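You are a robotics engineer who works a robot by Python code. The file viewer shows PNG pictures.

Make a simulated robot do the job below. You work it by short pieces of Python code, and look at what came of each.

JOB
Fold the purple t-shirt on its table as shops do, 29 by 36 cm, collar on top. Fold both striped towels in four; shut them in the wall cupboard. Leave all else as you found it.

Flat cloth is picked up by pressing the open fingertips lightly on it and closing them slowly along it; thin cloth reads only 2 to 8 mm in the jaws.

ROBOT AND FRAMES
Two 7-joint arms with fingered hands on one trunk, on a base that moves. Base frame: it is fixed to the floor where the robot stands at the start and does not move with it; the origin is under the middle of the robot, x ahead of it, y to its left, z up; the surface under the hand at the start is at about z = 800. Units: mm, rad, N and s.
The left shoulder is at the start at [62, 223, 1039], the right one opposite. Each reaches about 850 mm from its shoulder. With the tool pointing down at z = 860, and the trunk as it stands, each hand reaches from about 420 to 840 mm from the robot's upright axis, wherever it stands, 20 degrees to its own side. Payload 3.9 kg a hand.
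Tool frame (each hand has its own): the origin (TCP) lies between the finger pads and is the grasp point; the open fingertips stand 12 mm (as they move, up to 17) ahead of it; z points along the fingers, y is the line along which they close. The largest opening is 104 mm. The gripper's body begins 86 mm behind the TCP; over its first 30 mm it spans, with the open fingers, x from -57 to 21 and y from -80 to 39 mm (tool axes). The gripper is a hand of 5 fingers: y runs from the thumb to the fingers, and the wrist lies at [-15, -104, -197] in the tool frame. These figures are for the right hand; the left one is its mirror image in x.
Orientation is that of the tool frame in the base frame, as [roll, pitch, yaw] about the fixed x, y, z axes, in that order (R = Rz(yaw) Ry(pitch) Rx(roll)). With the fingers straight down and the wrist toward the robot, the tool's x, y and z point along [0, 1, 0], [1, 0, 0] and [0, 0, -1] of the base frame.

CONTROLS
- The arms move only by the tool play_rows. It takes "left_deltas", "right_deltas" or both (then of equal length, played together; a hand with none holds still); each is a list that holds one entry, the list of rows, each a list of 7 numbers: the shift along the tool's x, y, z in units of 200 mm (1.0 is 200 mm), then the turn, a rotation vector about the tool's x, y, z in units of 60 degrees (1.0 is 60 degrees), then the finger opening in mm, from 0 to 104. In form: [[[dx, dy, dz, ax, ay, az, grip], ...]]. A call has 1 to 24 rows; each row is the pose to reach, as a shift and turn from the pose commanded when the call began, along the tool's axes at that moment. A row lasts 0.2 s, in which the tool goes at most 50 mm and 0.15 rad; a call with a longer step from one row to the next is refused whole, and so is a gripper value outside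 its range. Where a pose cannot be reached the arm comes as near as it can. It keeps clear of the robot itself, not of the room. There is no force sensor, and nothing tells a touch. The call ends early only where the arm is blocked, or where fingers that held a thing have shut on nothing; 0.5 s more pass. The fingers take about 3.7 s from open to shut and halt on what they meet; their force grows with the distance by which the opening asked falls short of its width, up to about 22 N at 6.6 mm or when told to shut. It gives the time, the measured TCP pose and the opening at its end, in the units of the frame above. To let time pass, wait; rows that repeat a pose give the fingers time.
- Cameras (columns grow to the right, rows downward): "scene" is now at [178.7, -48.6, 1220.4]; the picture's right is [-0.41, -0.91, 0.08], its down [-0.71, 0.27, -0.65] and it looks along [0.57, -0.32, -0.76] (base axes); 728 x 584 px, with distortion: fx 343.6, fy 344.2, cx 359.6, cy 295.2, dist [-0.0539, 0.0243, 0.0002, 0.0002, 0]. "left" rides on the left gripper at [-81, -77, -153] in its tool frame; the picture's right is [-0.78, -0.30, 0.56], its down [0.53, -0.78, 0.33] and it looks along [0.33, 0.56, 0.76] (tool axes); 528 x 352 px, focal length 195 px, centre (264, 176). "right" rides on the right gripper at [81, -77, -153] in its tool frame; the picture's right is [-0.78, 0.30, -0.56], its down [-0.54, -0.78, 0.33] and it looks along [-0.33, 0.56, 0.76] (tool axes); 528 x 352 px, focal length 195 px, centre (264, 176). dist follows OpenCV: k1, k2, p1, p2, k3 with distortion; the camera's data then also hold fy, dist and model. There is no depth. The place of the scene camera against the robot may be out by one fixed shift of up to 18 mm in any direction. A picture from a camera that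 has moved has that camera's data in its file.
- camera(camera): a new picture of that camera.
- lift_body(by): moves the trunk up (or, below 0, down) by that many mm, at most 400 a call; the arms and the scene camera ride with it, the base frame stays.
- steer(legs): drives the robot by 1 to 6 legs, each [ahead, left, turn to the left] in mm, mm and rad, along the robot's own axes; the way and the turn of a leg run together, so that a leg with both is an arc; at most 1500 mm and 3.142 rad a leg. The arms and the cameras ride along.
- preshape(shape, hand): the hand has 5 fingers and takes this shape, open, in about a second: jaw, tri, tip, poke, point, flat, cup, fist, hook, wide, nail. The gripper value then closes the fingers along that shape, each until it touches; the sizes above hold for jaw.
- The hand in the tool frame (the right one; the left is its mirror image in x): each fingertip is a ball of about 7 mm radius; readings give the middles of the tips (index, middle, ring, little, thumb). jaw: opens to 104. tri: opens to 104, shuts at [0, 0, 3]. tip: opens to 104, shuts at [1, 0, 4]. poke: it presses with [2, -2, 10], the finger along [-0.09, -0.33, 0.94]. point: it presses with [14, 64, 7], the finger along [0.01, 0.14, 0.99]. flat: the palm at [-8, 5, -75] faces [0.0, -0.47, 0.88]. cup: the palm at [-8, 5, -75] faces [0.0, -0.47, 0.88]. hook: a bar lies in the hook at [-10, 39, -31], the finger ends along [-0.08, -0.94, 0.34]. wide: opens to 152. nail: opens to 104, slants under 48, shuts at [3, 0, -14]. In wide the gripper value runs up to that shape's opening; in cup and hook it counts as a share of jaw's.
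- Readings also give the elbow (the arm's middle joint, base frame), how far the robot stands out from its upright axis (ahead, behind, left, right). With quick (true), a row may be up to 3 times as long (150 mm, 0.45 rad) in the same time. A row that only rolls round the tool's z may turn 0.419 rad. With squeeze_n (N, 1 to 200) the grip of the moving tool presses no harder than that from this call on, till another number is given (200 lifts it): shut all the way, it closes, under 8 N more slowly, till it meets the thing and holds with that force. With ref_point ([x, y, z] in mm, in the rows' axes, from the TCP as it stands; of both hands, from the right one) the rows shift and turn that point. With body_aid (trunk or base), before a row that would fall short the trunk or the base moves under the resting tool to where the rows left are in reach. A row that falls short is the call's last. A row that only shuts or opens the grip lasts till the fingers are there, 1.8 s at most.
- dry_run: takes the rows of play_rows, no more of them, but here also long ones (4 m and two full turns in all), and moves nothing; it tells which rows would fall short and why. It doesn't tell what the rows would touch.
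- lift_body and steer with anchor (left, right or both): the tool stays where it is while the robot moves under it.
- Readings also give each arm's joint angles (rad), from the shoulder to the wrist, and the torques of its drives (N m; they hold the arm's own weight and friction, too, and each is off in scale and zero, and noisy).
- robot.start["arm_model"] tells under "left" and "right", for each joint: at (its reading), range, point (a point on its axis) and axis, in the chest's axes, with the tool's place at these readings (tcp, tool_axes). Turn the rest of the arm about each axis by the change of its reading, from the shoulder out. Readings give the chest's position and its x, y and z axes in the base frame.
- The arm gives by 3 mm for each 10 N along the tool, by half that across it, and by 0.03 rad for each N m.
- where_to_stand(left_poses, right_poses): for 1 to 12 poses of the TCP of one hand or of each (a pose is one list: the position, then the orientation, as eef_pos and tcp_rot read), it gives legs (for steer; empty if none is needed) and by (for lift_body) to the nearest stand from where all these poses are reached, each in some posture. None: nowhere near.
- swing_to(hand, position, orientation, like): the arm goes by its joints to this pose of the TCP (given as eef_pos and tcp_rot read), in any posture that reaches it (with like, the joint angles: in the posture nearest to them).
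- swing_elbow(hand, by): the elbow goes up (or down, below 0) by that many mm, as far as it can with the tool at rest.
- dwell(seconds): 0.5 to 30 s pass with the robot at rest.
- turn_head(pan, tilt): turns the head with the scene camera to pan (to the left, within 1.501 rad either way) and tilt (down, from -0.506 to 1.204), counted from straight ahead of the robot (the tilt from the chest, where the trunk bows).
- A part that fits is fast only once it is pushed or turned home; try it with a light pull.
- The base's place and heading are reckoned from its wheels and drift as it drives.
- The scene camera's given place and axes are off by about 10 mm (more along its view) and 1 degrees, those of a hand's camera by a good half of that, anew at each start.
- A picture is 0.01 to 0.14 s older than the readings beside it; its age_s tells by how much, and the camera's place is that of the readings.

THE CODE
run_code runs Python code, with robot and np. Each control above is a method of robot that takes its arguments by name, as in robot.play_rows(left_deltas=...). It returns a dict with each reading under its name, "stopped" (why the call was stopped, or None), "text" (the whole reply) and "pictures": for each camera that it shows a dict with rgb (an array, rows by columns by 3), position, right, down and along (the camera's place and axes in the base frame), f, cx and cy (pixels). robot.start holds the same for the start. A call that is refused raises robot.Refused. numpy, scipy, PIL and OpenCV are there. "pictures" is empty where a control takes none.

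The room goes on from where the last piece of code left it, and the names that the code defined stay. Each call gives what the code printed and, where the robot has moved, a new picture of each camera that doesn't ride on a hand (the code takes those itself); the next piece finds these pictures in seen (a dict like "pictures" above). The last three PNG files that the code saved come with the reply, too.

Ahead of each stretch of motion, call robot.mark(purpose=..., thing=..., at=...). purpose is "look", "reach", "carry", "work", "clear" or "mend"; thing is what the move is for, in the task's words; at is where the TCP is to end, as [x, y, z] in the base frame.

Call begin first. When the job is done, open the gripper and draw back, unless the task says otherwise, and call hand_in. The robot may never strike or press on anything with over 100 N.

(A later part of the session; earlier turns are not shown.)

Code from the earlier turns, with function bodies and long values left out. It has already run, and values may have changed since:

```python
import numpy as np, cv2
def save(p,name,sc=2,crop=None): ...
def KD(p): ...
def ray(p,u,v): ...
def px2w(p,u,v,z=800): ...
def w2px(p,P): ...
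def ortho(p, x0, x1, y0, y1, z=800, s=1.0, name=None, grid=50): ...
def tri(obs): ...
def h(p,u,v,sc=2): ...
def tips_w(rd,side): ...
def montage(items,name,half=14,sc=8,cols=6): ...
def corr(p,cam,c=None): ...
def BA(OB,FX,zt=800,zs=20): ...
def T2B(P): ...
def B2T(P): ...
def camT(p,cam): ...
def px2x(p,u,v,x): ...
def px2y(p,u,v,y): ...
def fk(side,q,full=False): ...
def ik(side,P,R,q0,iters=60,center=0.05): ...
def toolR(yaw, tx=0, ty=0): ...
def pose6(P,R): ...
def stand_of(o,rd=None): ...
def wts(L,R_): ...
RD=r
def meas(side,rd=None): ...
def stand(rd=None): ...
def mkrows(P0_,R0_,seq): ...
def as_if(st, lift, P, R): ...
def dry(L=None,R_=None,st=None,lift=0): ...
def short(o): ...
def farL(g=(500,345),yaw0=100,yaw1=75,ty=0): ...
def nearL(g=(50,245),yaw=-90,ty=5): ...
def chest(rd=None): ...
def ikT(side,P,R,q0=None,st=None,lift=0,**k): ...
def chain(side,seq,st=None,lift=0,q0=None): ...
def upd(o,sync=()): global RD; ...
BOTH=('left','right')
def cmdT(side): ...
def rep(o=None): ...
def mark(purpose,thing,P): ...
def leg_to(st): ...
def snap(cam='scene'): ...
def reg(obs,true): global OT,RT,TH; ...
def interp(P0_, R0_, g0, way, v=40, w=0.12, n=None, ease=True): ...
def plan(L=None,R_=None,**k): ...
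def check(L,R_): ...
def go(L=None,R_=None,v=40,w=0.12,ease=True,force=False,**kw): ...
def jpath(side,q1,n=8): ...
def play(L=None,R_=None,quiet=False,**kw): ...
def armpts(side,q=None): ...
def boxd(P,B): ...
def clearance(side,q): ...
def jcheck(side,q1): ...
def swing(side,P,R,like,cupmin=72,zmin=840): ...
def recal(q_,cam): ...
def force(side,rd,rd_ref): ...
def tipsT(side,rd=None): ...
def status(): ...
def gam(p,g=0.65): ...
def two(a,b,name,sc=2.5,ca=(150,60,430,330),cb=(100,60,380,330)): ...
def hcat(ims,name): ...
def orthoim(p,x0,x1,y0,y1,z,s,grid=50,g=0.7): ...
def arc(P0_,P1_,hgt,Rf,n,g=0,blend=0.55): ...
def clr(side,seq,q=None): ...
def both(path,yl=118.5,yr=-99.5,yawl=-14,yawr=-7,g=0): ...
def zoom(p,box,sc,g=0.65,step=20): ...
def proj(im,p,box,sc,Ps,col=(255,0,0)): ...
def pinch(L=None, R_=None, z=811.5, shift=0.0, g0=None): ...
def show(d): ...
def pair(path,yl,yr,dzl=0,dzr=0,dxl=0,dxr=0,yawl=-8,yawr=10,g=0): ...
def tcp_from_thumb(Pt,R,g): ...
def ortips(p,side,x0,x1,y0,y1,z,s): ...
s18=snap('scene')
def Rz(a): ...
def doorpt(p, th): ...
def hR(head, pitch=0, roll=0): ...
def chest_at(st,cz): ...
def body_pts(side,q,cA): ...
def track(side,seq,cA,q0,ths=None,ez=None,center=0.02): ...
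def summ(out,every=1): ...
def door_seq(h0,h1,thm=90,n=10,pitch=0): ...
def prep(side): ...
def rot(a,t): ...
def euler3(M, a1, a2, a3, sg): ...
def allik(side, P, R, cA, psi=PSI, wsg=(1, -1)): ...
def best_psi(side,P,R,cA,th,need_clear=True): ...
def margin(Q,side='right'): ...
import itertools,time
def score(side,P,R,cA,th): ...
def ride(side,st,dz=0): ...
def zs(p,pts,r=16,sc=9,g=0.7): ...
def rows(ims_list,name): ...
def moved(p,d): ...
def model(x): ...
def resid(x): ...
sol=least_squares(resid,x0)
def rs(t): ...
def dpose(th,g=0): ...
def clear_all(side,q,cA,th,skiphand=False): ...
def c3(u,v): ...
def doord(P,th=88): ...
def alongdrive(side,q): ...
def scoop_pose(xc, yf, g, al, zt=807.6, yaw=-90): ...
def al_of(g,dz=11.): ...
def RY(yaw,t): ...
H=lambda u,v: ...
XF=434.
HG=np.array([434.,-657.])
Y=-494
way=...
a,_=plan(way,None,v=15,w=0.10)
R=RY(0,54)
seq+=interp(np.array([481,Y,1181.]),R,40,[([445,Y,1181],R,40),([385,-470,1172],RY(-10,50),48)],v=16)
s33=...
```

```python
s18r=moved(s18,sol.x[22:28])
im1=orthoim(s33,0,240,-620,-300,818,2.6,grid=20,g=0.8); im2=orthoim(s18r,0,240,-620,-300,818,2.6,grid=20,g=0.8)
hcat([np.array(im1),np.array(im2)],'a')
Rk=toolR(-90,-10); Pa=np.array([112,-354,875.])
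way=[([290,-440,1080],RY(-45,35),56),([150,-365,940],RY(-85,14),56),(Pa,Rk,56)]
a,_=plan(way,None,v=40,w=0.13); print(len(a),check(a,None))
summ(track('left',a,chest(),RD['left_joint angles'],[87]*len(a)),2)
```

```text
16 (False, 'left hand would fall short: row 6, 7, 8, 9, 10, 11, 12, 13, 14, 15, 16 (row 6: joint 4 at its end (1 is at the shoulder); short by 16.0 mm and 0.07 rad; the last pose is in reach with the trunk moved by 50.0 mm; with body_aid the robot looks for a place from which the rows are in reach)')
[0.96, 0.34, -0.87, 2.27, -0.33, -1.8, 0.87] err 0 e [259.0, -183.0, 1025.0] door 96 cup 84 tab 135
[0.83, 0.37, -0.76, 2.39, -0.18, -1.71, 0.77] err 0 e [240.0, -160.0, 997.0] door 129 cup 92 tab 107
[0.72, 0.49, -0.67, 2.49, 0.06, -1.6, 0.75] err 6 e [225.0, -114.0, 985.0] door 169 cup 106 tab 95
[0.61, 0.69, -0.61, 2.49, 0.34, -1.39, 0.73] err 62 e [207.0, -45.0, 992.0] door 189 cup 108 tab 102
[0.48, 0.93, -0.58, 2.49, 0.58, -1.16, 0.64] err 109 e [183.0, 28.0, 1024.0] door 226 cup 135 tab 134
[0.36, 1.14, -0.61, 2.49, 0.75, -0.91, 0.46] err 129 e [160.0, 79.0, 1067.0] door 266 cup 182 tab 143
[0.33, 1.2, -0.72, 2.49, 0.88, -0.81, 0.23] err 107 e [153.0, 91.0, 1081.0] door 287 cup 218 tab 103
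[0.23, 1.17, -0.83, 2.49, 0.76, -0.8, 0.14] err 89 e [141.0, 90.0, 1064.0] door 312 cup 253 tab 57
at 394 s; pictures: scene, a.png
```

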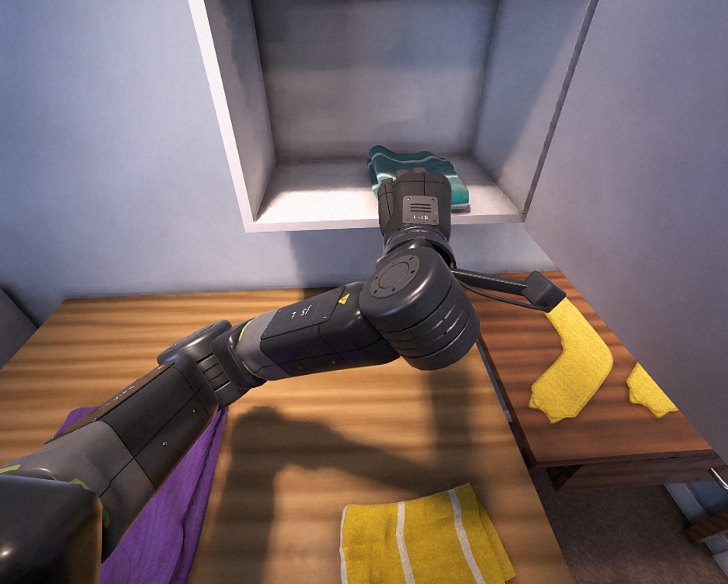

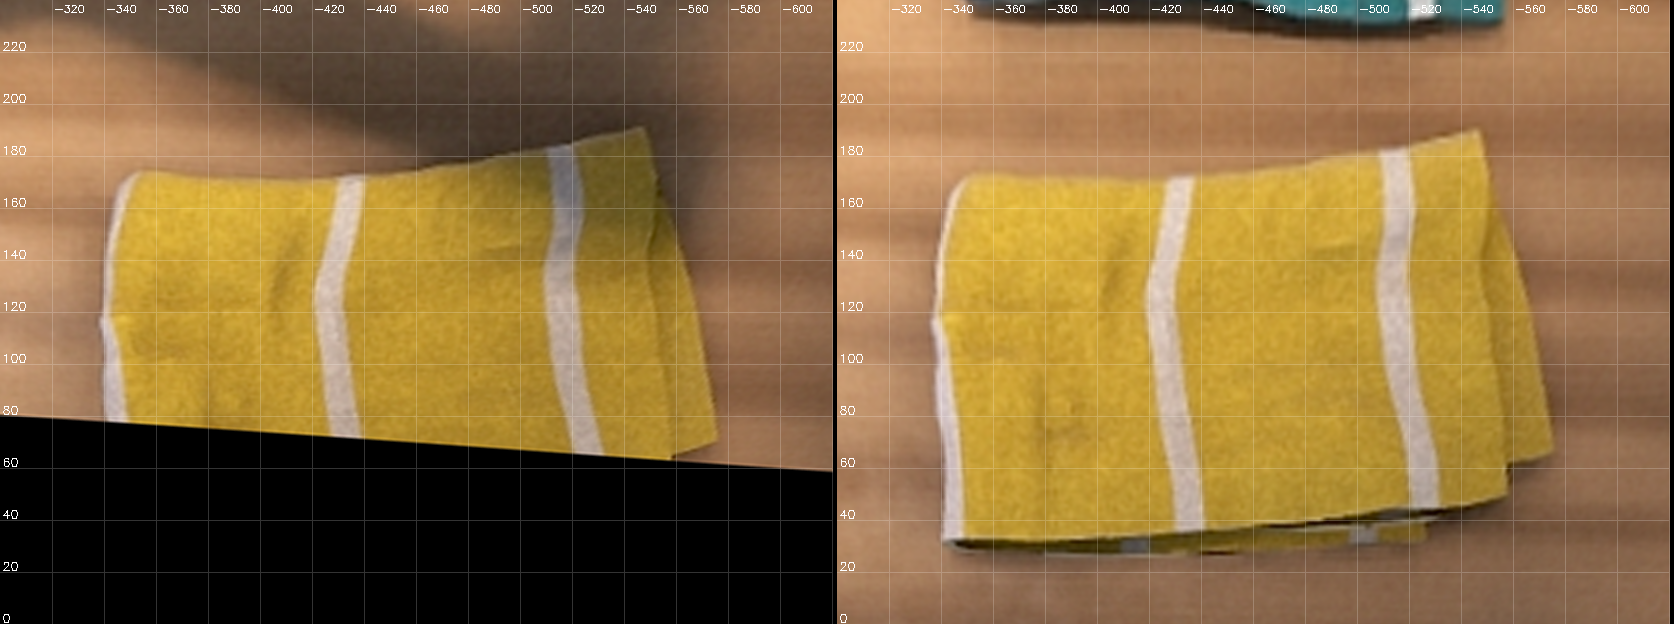

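```python
posesL=dict(py=([108,-355,815],toolR(-90,-10)),pa=([108,-352,880],toolR(-90,-10)),pl=([160,-385,930],RY(-90,22)),p2=([290,-400,1060],RY(-70,35)),p3=([360,-380,1200],RY(-35,52)),
  m2=([395,-335,1346],RY(0,66)),d2=([684,-325,1346],RY(0,68)),e2=([485,-325,1177],RY(0,54)),o2=([410,-325,1177],RY(0,54)))
def cpose(th,r=330,z=1190,rel=0,gap=0):
    R=hR(th+rel); return doorpt([XF-gap,HG[1]+r,z],th)-R[:,2]*11,R
posesR={f'c{th}':cpose(th,rel=rel) for th,rel in ((87,5),(65,10),(45,15),(22,20),(0,25))}
res=[]
for x,y,hd,cz in itertools.product([-124,-170,-200,-230],[-320,-360,-400],[-24,-16,-8],[1200,1270]):
    if np.hypot(x-18,y+605)<280: continue
    cA=chest_at((x,y,hd),cz); m=[];m2=[]
    for k,(P,R) in posesL.items():
        Q,ps=allik('left',P,R,cA,psi=np.radians([30,45,60,75,90])); Q=Q[Q[:,5]<0]
        m.append(margin(Q,'left').max() if len(Q) else -1)
    for k,(P,R) in posesR.items():
        Q,ps=allik('right',P,R,cA,psi=np.radians([15,30,45,60,75,90])); Q=Q[Q[:,5]<0]
        m2.append(margin(Q,'right').max() if len(Q) else -1)
    res.append((round(float(np.sort(m)[:3]@[1,0.1,0.01]),2),x,y,hd,cz,np.round(m,2).tolist(),np.round(m2,2).tolist()))
res.sort(reverse=True); print(list(posesL))
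for r_ in res[:16]: print(r_)
print([r_ for r_ in res if r_[1:4]==(-124,-360,-24)])
```

```text
['py', 'pa', 'pl', 'p2', 'p3', 'm2', 'd2', 'e2', 'o2']
(0.42, -200, -400, -16, 1270, [0.57, 0.39, 0.52, 0.6, 0.38, 0.42, 0.43, 0.75, 0.46], [0.52, 0.15, 0.22, 0.37, 0.03])
(0.42, -230, -400, -24, 1270, [0.56, 0.39, 0.52, 0.6, 0.38, 0.41, 0.46, 0.74, 0.45], [0.73, 0.35, 0.41, 0.27, -1.0])
(0.4, -170, -320, -16, 1270, [0.55, 0.37, 0.48, 0.54, 0.36, 0.47, 0.55, 0.77, 0.5], [0.63, 0.18, 0.1, 0.45, 0.24])
(0.39, -200, -320, -24, 1270, [0.54, 0.36, 0.47, 0.53, 0.35, 0.45, 0.58, 0.75, 0.49], [0.65, 0.37, 0.3, 0.44, 0.11])
(0.36, -124, -320, -8, 1270, [0.52, 0.34, 0.44, 0.49, 0.32, 0.44, 0.53, 0.67, 0.47], [0.48, -1.0, -1.0, 0.21, 0.35])
(0.34, -170, -360, -16, 1270, [0.51, 0.33, 0.44, 0.51, 0.31, 0.39, 0.7, 0.69, 0.42], [0.55, 0.11, 0.1, 0.43, 0.19])
(0.33, -200, -360, -24, 1270, [0.5, 0.33, 0.44, 0.5, 0.3, 0.37, 0.72, 0.68, 0.41], [0.73, 0.3, 0.29, 0.4, -1.0])
(0.3, -200, -400, -24, 1270, [0.48, 0.31, 0.42, 0.49, 0.27, 0.31, 0.81, 0.62, 0.35], [0.63, 0.25, 0.31, 0.31, -1.0])
(0.29, -124, -360, -8, 1270, [0.48, 0.3, 0.4, 0.45, 0.26, 0.35, 0.65, 0.64, 0.39], [0.35, -1.0, -1.0, 0.28, 0.28])
(0.29, -230, -360, -24, 1270, [0.58, 0.41, 0.54, 0.62, 0.41, 0.47, 0.24, 0.8, 0.51], [0.75, 0.4, 0.4, 0.37, -1.0])
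(0.28, -170, -320, -24, 1270, [0.47, 0.29, 0.38, 0.43, 0.25, 0.36, 0.87, 0.64, 0.39], [0.63, 0.28, 0.2, 0.44, 0.16])
(0.27, -200, -320, -16, 1200, [0.38, 0.24, 0.37, 0.51, 0.38, 0.51, 0.27, 0.72, 0.49], [0.62, 0.13, 0.06, 0.43, 0.23])
(0.27, -230, -320, -24, 1200, [0.36, 0.23, 0.36, 0.5, 0.36, 0.53, 0.34, 0.74, 0.47], [0.7, 0.33, 0.27, 0.41, 0.1])
(0.24, -124, -320, -16, 1270, [0.44, 0.26, 0.35, 0.38, 0.21, 0.34, 0.79, 0.6, 0.36], [0.56, 0.06, -1.0, 0.29, 0.29])
(0.24, -170, -360, -8, 1200, [0.34, 0.21, 0.34, 0.48, 0.34, 0.48, 0.48, 0.7, 0.43], [0.34, -1.0, -1.0, 0.3, 0.29])
(0.23, -200, -360, -16, 1200, [0.34, 0.2, 0.34, 0.47, 0.33, 0.47, 0.51, 0.69, 0.41], [0.5, 0.06, 0.06, 0.45, 0.17])
[(0.06, -124, -360, -24, 1270, [0.34, 0.14, 0.22, 0.24, 0.04, 0.15, 1.07, 0.41, 0.17], [0.54, 0.08, 0.04, 0.42, 0.13]), (-1.11, -124, -360, -24, 1200, [0.08, -1.0, -1.0, 0.09, -1.0, 0.16, 1.05, 0.29, 0.07], [0.41, -1.0, -1.0, 0.33, 0.13])]
at 394 s; pictures: none, as the robot has not moved
```

```python
ST3=(-195,-322,-22.5)
mark('reach','yellow striped towel',[108,-358,815])
o=robot.steer(legs=[leg_to(ST3)]); upd(o,BOTH); print(o['stopped'])
o=robot.lift_body(by=65); upd(o,BOTH); print(o['stopped']); rep()
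Rk=toolR(-90,-10); Pa=np.array([106,-352,885.])
way=[([270,-410,1110],RY(-45,35),54),([150,-362,950],RY(-85,14),56),(Pa,Rk,56)]
a,_=plan(way,None,v=40,w=0.13); print(len(a),check(a,None))
summ(track('left',a,chest(),RD['left_joint angles'],[87]*len(a)),3)
s34=snap('scene'); l18=snap('left'); save(gam(s34,0.7),'a',sc=2); save(gam(l18,0.7),'b',sc=4,crop=(130,100,528,352))
```

```text
None
None
t 397.1 stopped None stand [-191.6 -324.1  -22.5] chest [-222.  -314.1 1265.6]
  left [ 317.9 -423.8 1234.9] err [0. 0. 0.] rot 0.0 open 46.7 q [0.66, -0.04, -0.56, 2.19, -0.66, -1.55, 0.45] elbow [  90. -225. 1019.]
  right [  31.9 -969.5 1028.3] err [0. 0. 0.] rot 0.0 open 40.7 q [-0.04, 0.79, 0.56, 1.67, 1.21, -1.07, 0.49] elbow [-356. -757. 1043.]
16 (True, 'every row is in reach')
[0.63, 0.0, -0.55, 2.22, -0.55, -1.53, 0.44] err 0 e [88.0, -210.0, 1012.0] door 133 cup 166 tab 122
[0.52, 0.18, -0.46, 2.32, -0.15, -1.44, 0.41] err 0 e [83.0, -143.0, 995.0] door 182 cup 149 tab 105
[0.39, 0.45, -0.39, 2.34, 0.35, -1.23, 0.34] err 0 e [73.0, -47.0, 997.0] door 211 cup 152 tab 107
[0.3, 0.72, -0.45, 2.32, 0.77, -1.03, 0.11] err 0 e [64.0, 37.0, 1030.0] door 227 cup 200 tab 140
[0.27, 0.85, -0.61, 2.26, 1.03, -0.94, -0.19] err 0 e [62.0, 70.0, 1055.0] door 254 cup 250 tab 143
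[0.17, 0.85, -0.74, 2.22, 0.94, -0.88, -0.29] err 0 e [41.0, 77.0, 1045.0] door 289 cup 289 tab 76
at 397 s; pictures: scene, a.png, b.png
```

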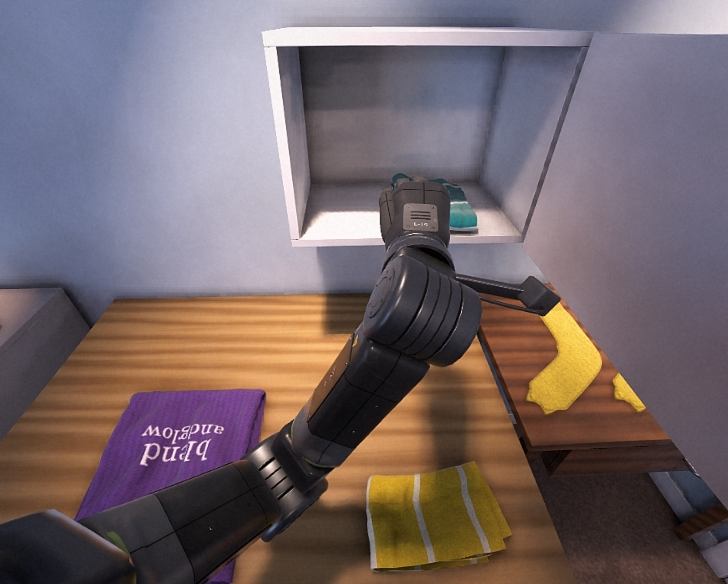

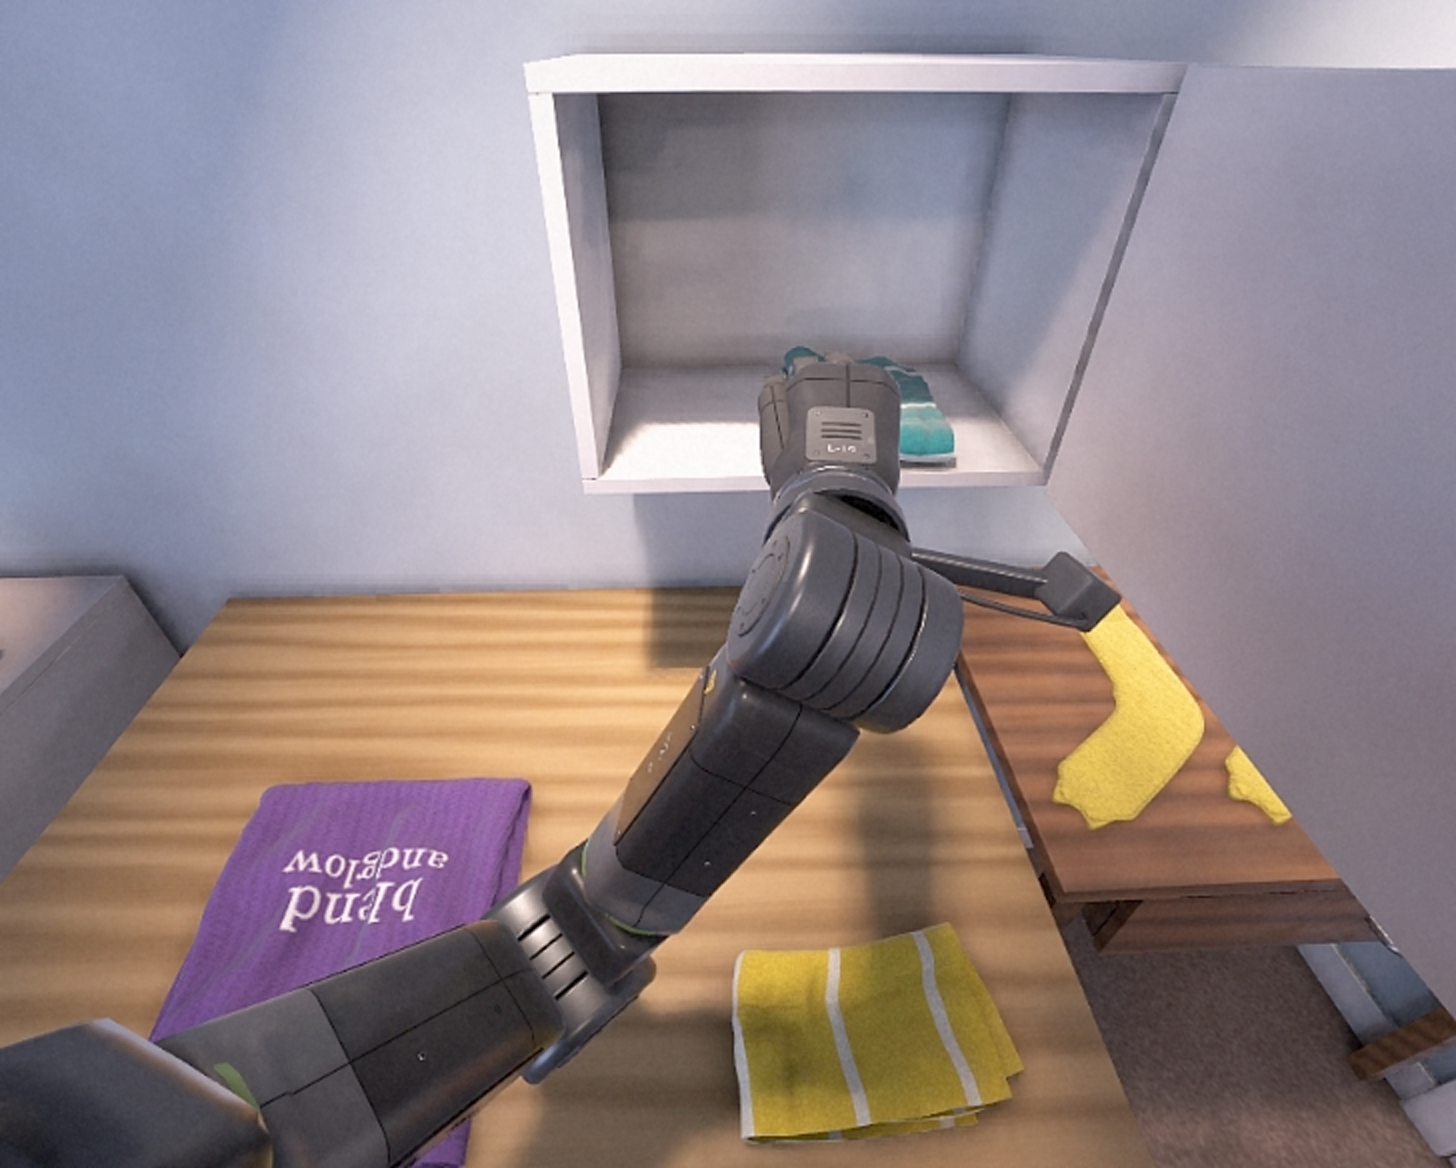

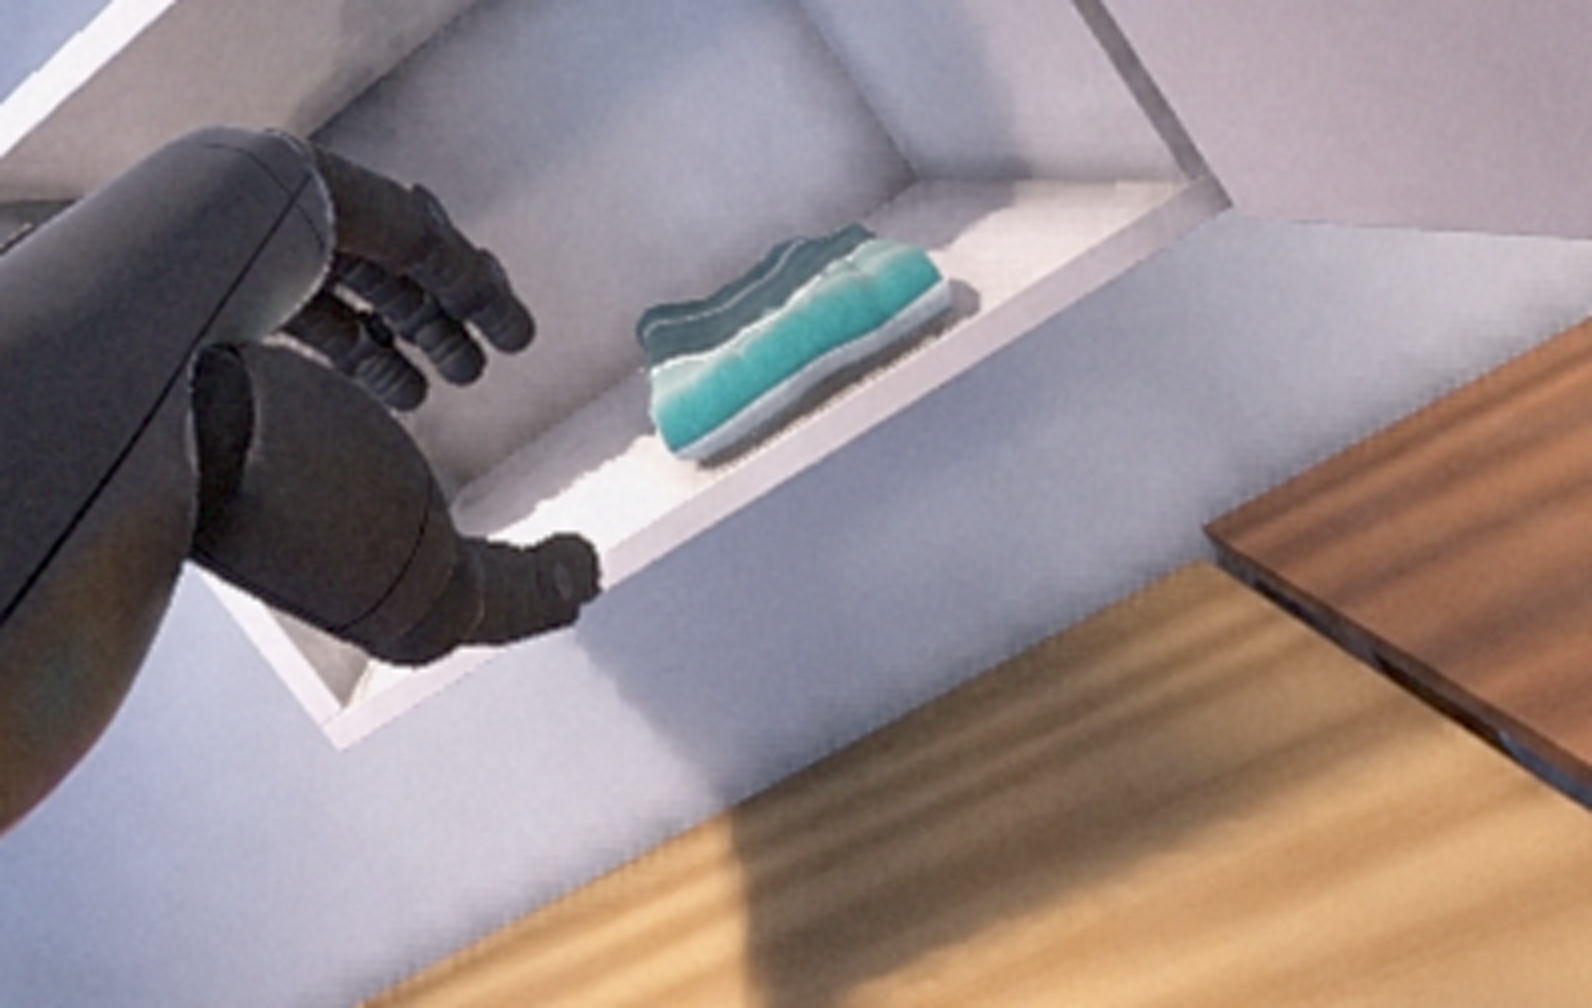

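```python
FLo=px2w(s34,114.3,299.2,800); DNo=px2w(s34,530.3,446.3,821); c1=px2w(s34,298.5,239,1150.5); c2=px2w(s34,520,235.3,1150.5)
print(FLo.round(1),DNo.round(1),c1.round(1),c2.round(1))
print('inLL',tri([(s34,298.5,239),(l18,130+347/4-0.4,100+706/4-0.4)]),'inLR',tri([(s34,520,235.3),(l18,130+1188/4-0.4,100+180/4-0.4)]))
print('ceil',px2x(s34,276.3,46.5,c1[0]).round(1),px2x(s34,583,46.5,c2[0]).round(1))
im1=orthoim(s34,0,240,-620,-300,818,2.6,grid=20,g=0.8)
hcat([np.array(im1),np.array(im2)],'a')
```

```text
[726.1 400.2 800. ] [ 210.6 -665.4  821. ] [ 452.4 -234.9 1150.5] [ 446.8 -640.1 1150.5]
inLL (array([ 457.3, -234.5, 1149. ]), [1.2382508873373228, 1.2382508873374467]) inLR (array([ 438.2, -637.6, 1155.9]), [2.415609661550212, 2.4156096615503193])
ceil [ 452.4 -238.8 1436.9] [ 446.8 -642.3 1435.7]
at 397 s; pictures: a.png
```

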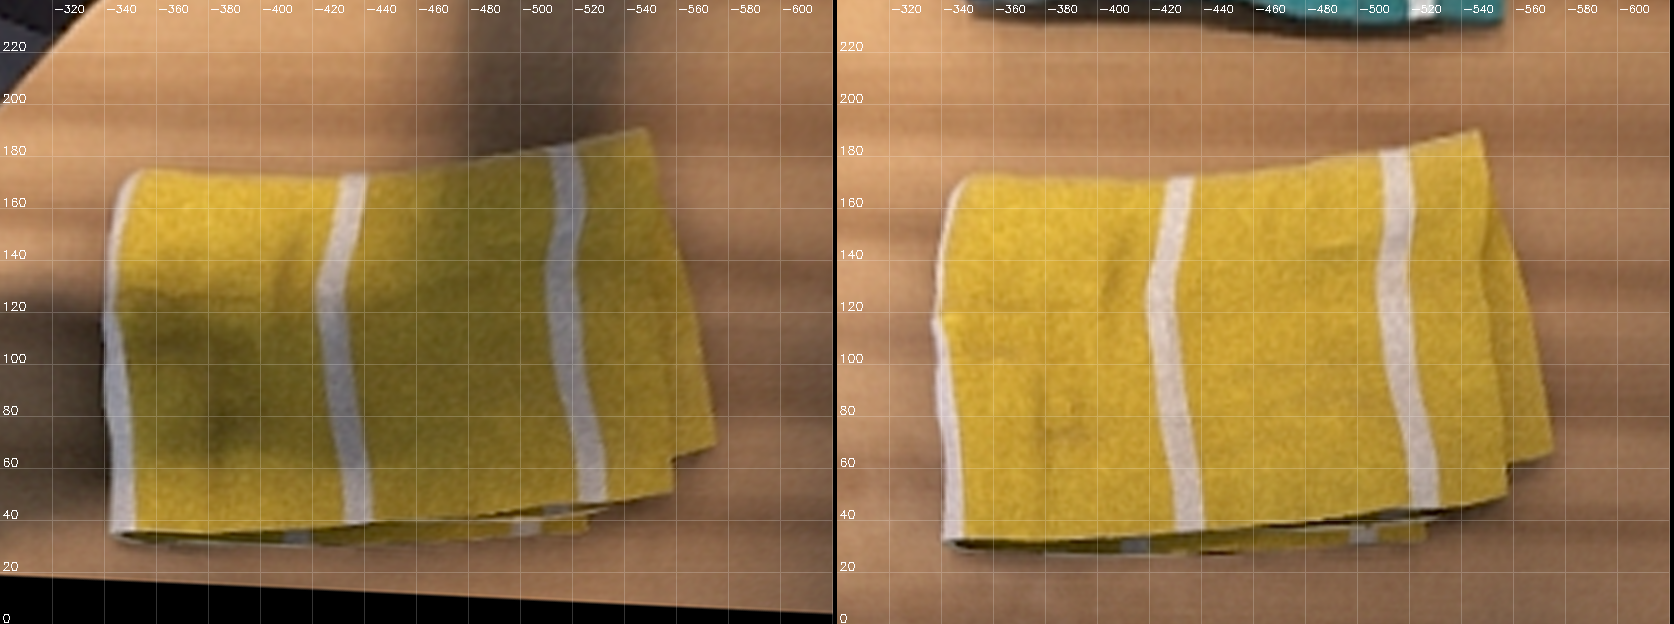

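```python
XC,YF=107,-390
P,R,g=scoop_pose(XC,YF,54,9)
way=[([270,-410,1110],RY(-45,35),54),([150,-362,950],RY(-85,14),56),(P+[0,0,45],R,56)]
if go(way,None,v=40,w=0.13,quiet=True):
    rd0=RD; l19=snap('left'); s35=snap('scene'); rep(); print(tipsT('left').round(1))
    save(gam(l19,0.7),'a',sc=4,crop=(130,40,460,300)); save(gam(s35,0.7),'b',sc=8,crop=(360,150,510,260)); save(gam(s35,0.7),'c',sc=5,crop=(300,430,530,584))
```

```text
t 401.5 stopped None stand [-191.6 -324.1  -22.5] chest [-222.1 -312.2 1266.3]
  left [ 108.3 -355.7  861.8] err [ 1.3 -0.1  0.6] rot 0.4 open 55.2 q [0.17, 0.82, -0.77, 2.16, 0.91, -0.85, -0.32] elbow [  39.   71. 1038.]
  right [  30.9 -969.4 1029.3] err [-1.   0.2  1. ] rot 0.1 open 40.7 q [-0.04, 0.79, 0.56, 1.66, 1.22, -1.07, 0.48] elbow [-356. -757. 1043.]
[[ 102.9 -390.9  863.8]
 [ 119.3 -390.9  864.2]
 [ 134.6 -390.4  867.2]
 [ 150.7 -390.6  879.6]
 [ 108.7 -321.5  853.8]]
at 402 s; pictures: scene, a.png, b.png, c.png
```

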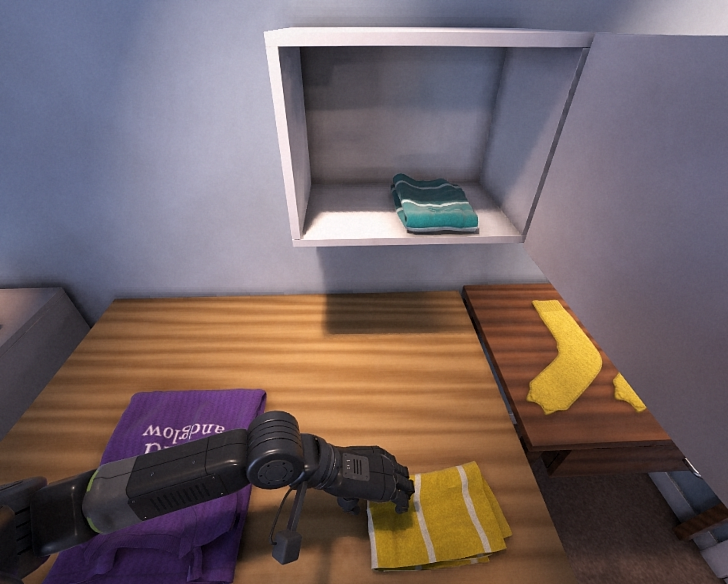

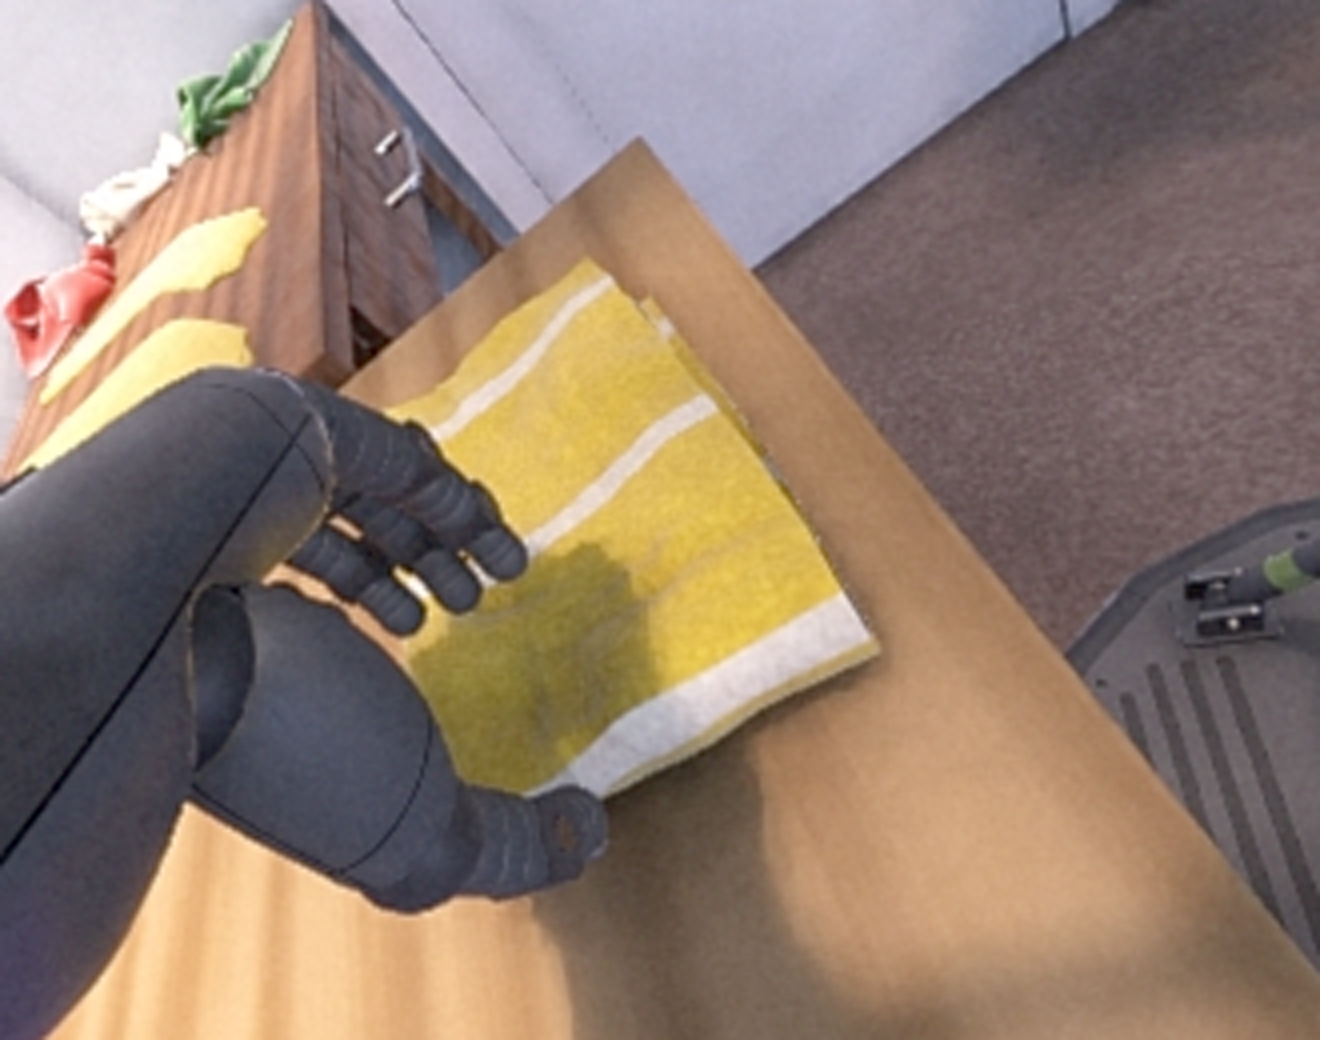

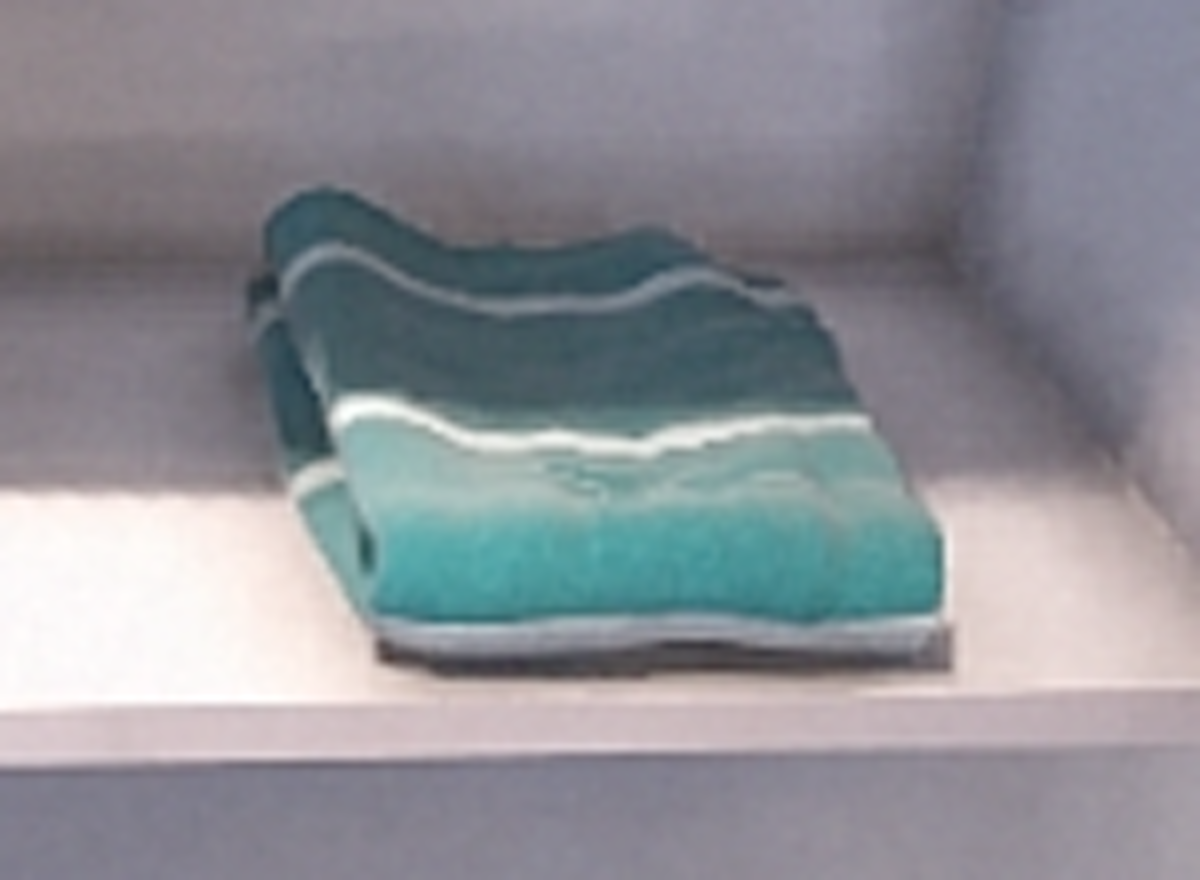

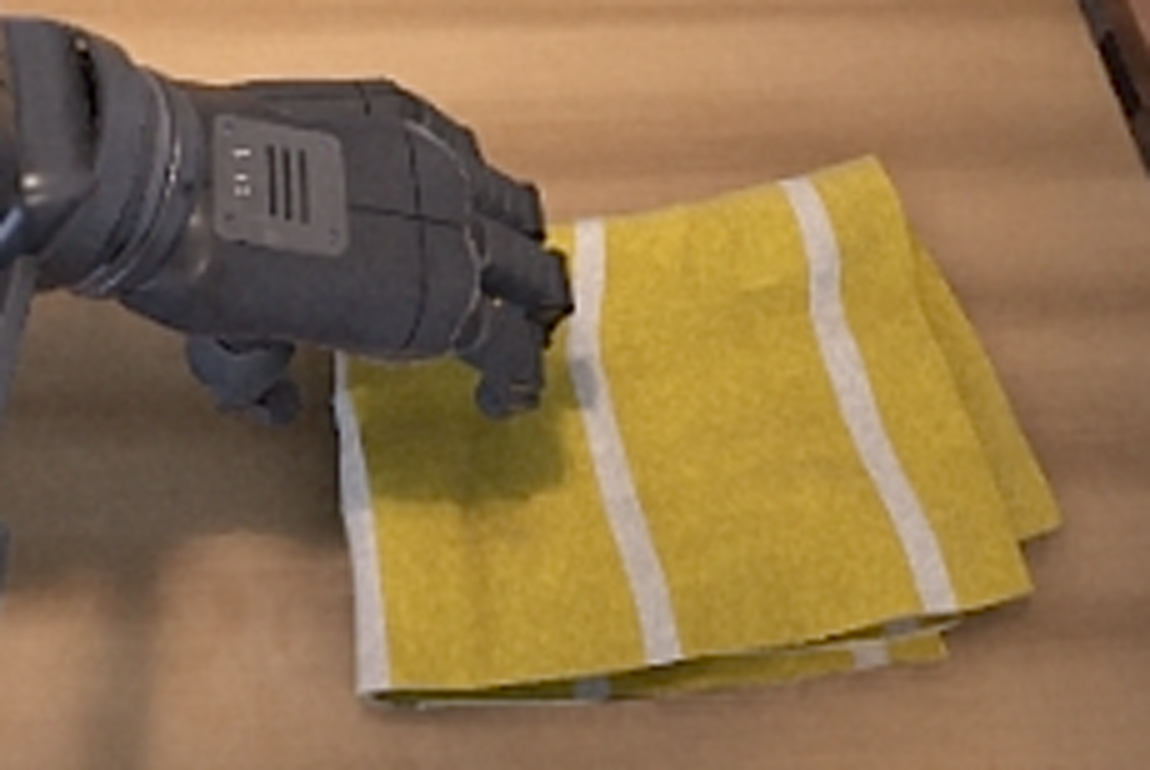

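```python
P,R,g=scoop_pose(XC,YF,54,9,zt=807.0)
seq=interp(*cmdT('left'),56,[(P+[0,0,10],R,56)],v=18)+[(P+[0,0,dz],R,56) for dz in (6,3,1,0,0)]
seq+=[scoop_pose(XC,YF,g,al_of(g),zt=806.5) for g in (51,47,43,39,35,31,27,24)]
for gg,ge,al in ((20,21,18),(15,18,21),(10,16,24),(5,15,26),(0,14,27),(0,14,27),(0,14,27),(0,14,27)):
    P,R,_=scoop_pose(XC,YF,ge,al,zt=806.0); seq.append((P,R,gg))
print(len(seq),check(seq,None))
play(seq,None); print(tipsT('left').round(1),force('left',RD,rd0).round(1))
l20=snap('left'); s36=snap('scene')
save(gam(l20,0.6),'a',sc=5,crop=(170,90,420,290)); save(gam(s36,0.7),'b',sc=5,crop=(300,430,530,584))
```

```text
24 (True, 'every row is in reach')
t 406.4 stopped None stand [-191.6 -324.1  -22.5] chest [-222.6 -311.9 1265.7]
  left [ 107.9 -375.8  817.6] err [ 0.9 -0.3  2.2] rot 0.4 open 14.5 q [0.11, 0.83, -0.89, 1.91, 1.52, -0.35, -1.03] elbow [  26.   79. 1038.]
  right [  30.4 -969.1 1029.6] err [-1.5  0.5  1.3] rot 0.2 open 40.7 q [-0.04, 0.79, 0.56, 1.66, 1.22, -1.07, 0.48] elbow [-356. -757. 1043.]
[[ 102.  -391.7  820.9]
 [ 119.9 -390.7  820.9]
 [ 134.4 -385.4  822. ]
 [ 151.4 -380.8  834.7]
 [ 107.3 -371.   814.8]] [ 1.  -2.8  1.4]
at 406 s; pictures: scene, a.png, b.png
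```

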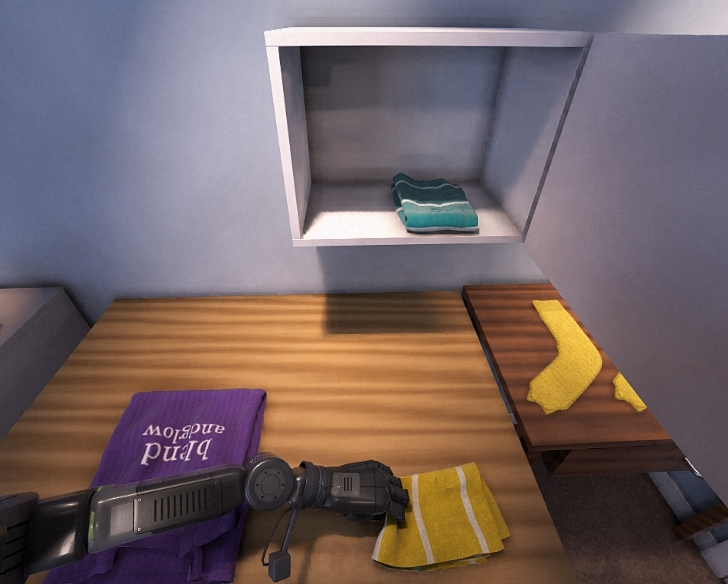

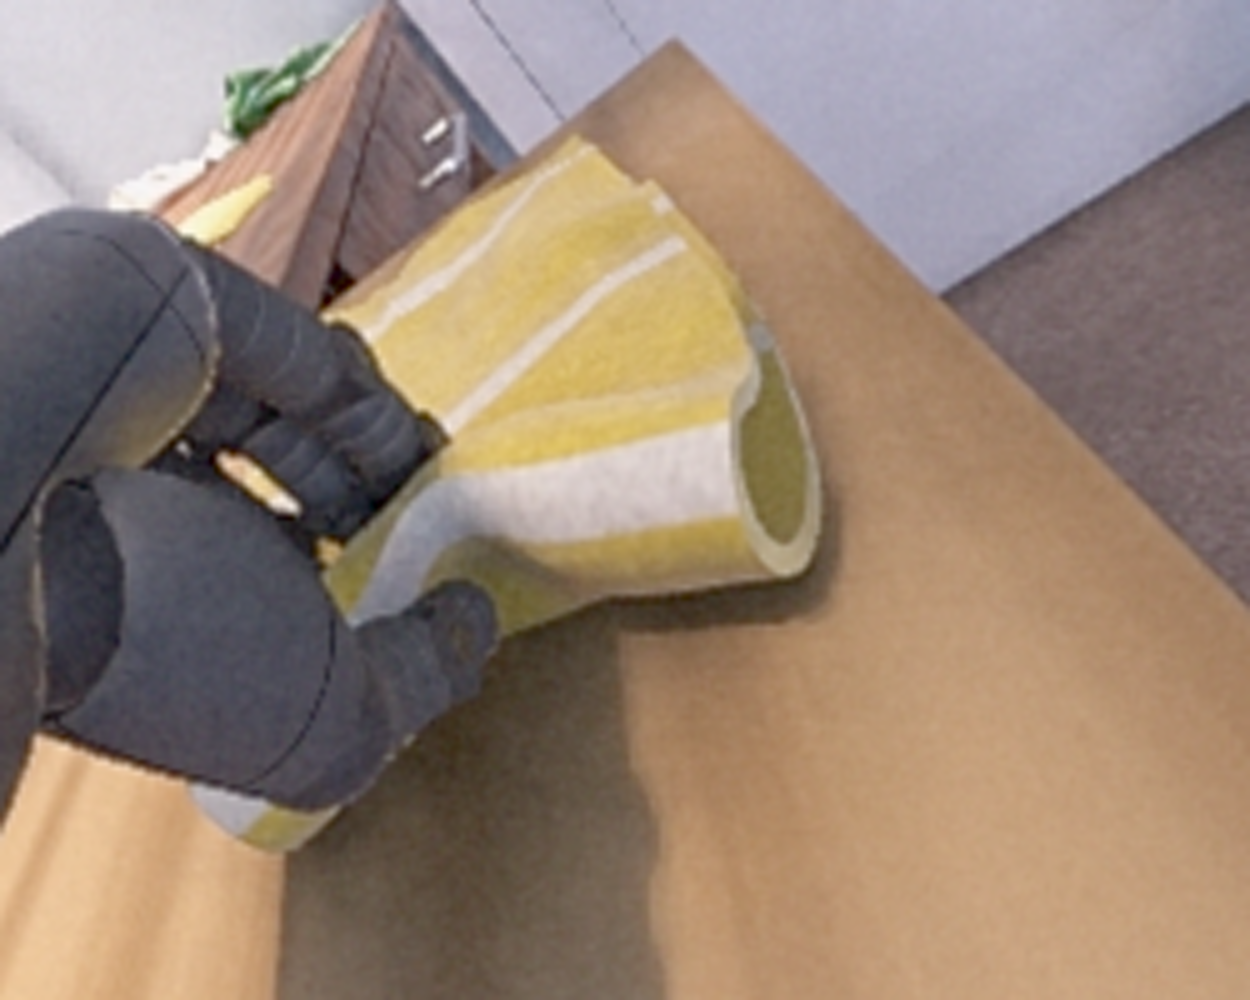

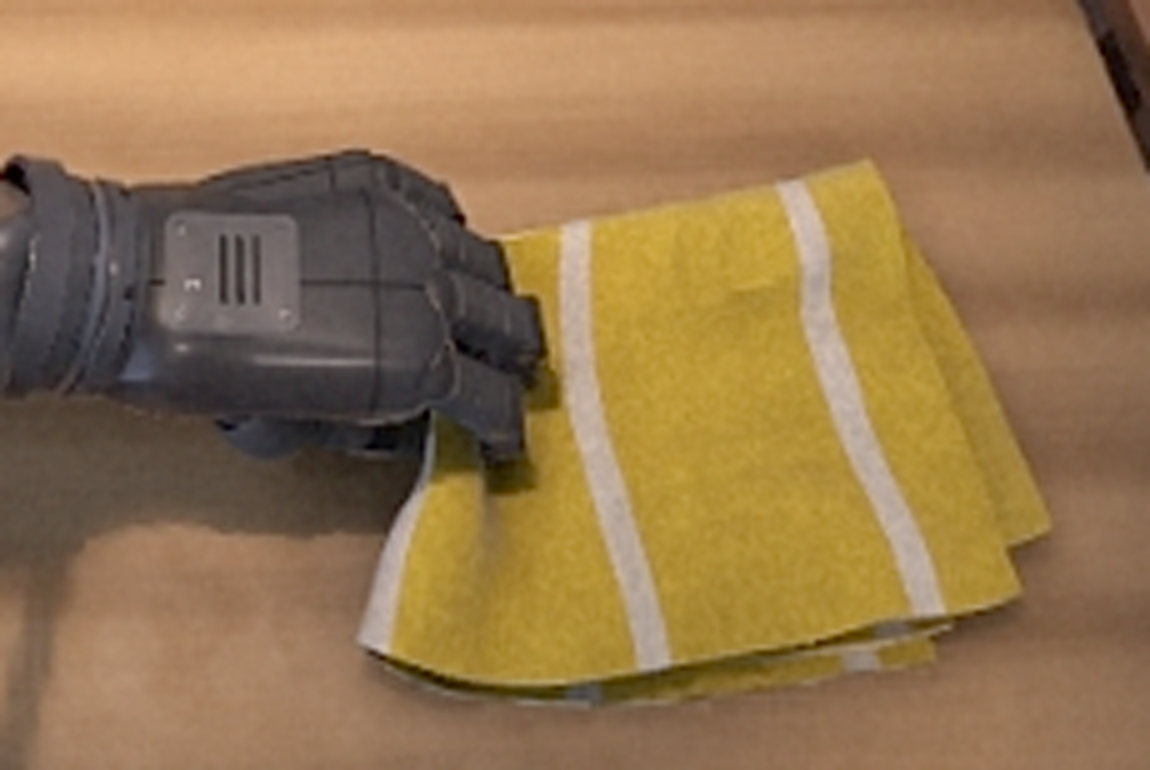

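```python
P,R=cmdT('left')
mark('carry','yellow striped towel',[485,-325,1177])
way=[(P+[0,-3,25],R,0),([115,-405,935],toolR(-88,-22),0)]
if go(way,None,v=20):
    l21=snap('left'); s37=snap('scene')
    save(gam(l21,0.6),'a',sc=4,crop=(170,60,490,320)); save(gam(s37,0.7),'b',sc=5,crop=(320,420,540,584))
```

```text
t 408.5 stopped None stand [-191.6 -324.1  -22.5] chest [-221.9 -312.6 1265.7]
  left [ 116.5 -406.1  935.9] err [ 1.5 -1.1  0.9] rot 0.2 open 11.0 q [0.24, 0.78, -0.73, 2.23, 0.98, -0.75, -0.26] elbow [  51.   57. 1034.]
  right [  31.1 -969.6 1029.1] err [-0.8 -0.1  0.8] rot 0.1 open 40.7 q [-0.04, 0.79, 0.56, 1.66, 1.22, -1.07, 0.48] elbow [-356. -757. 1043.]
at 409 s; pictures: scene, a.png, b.png
```

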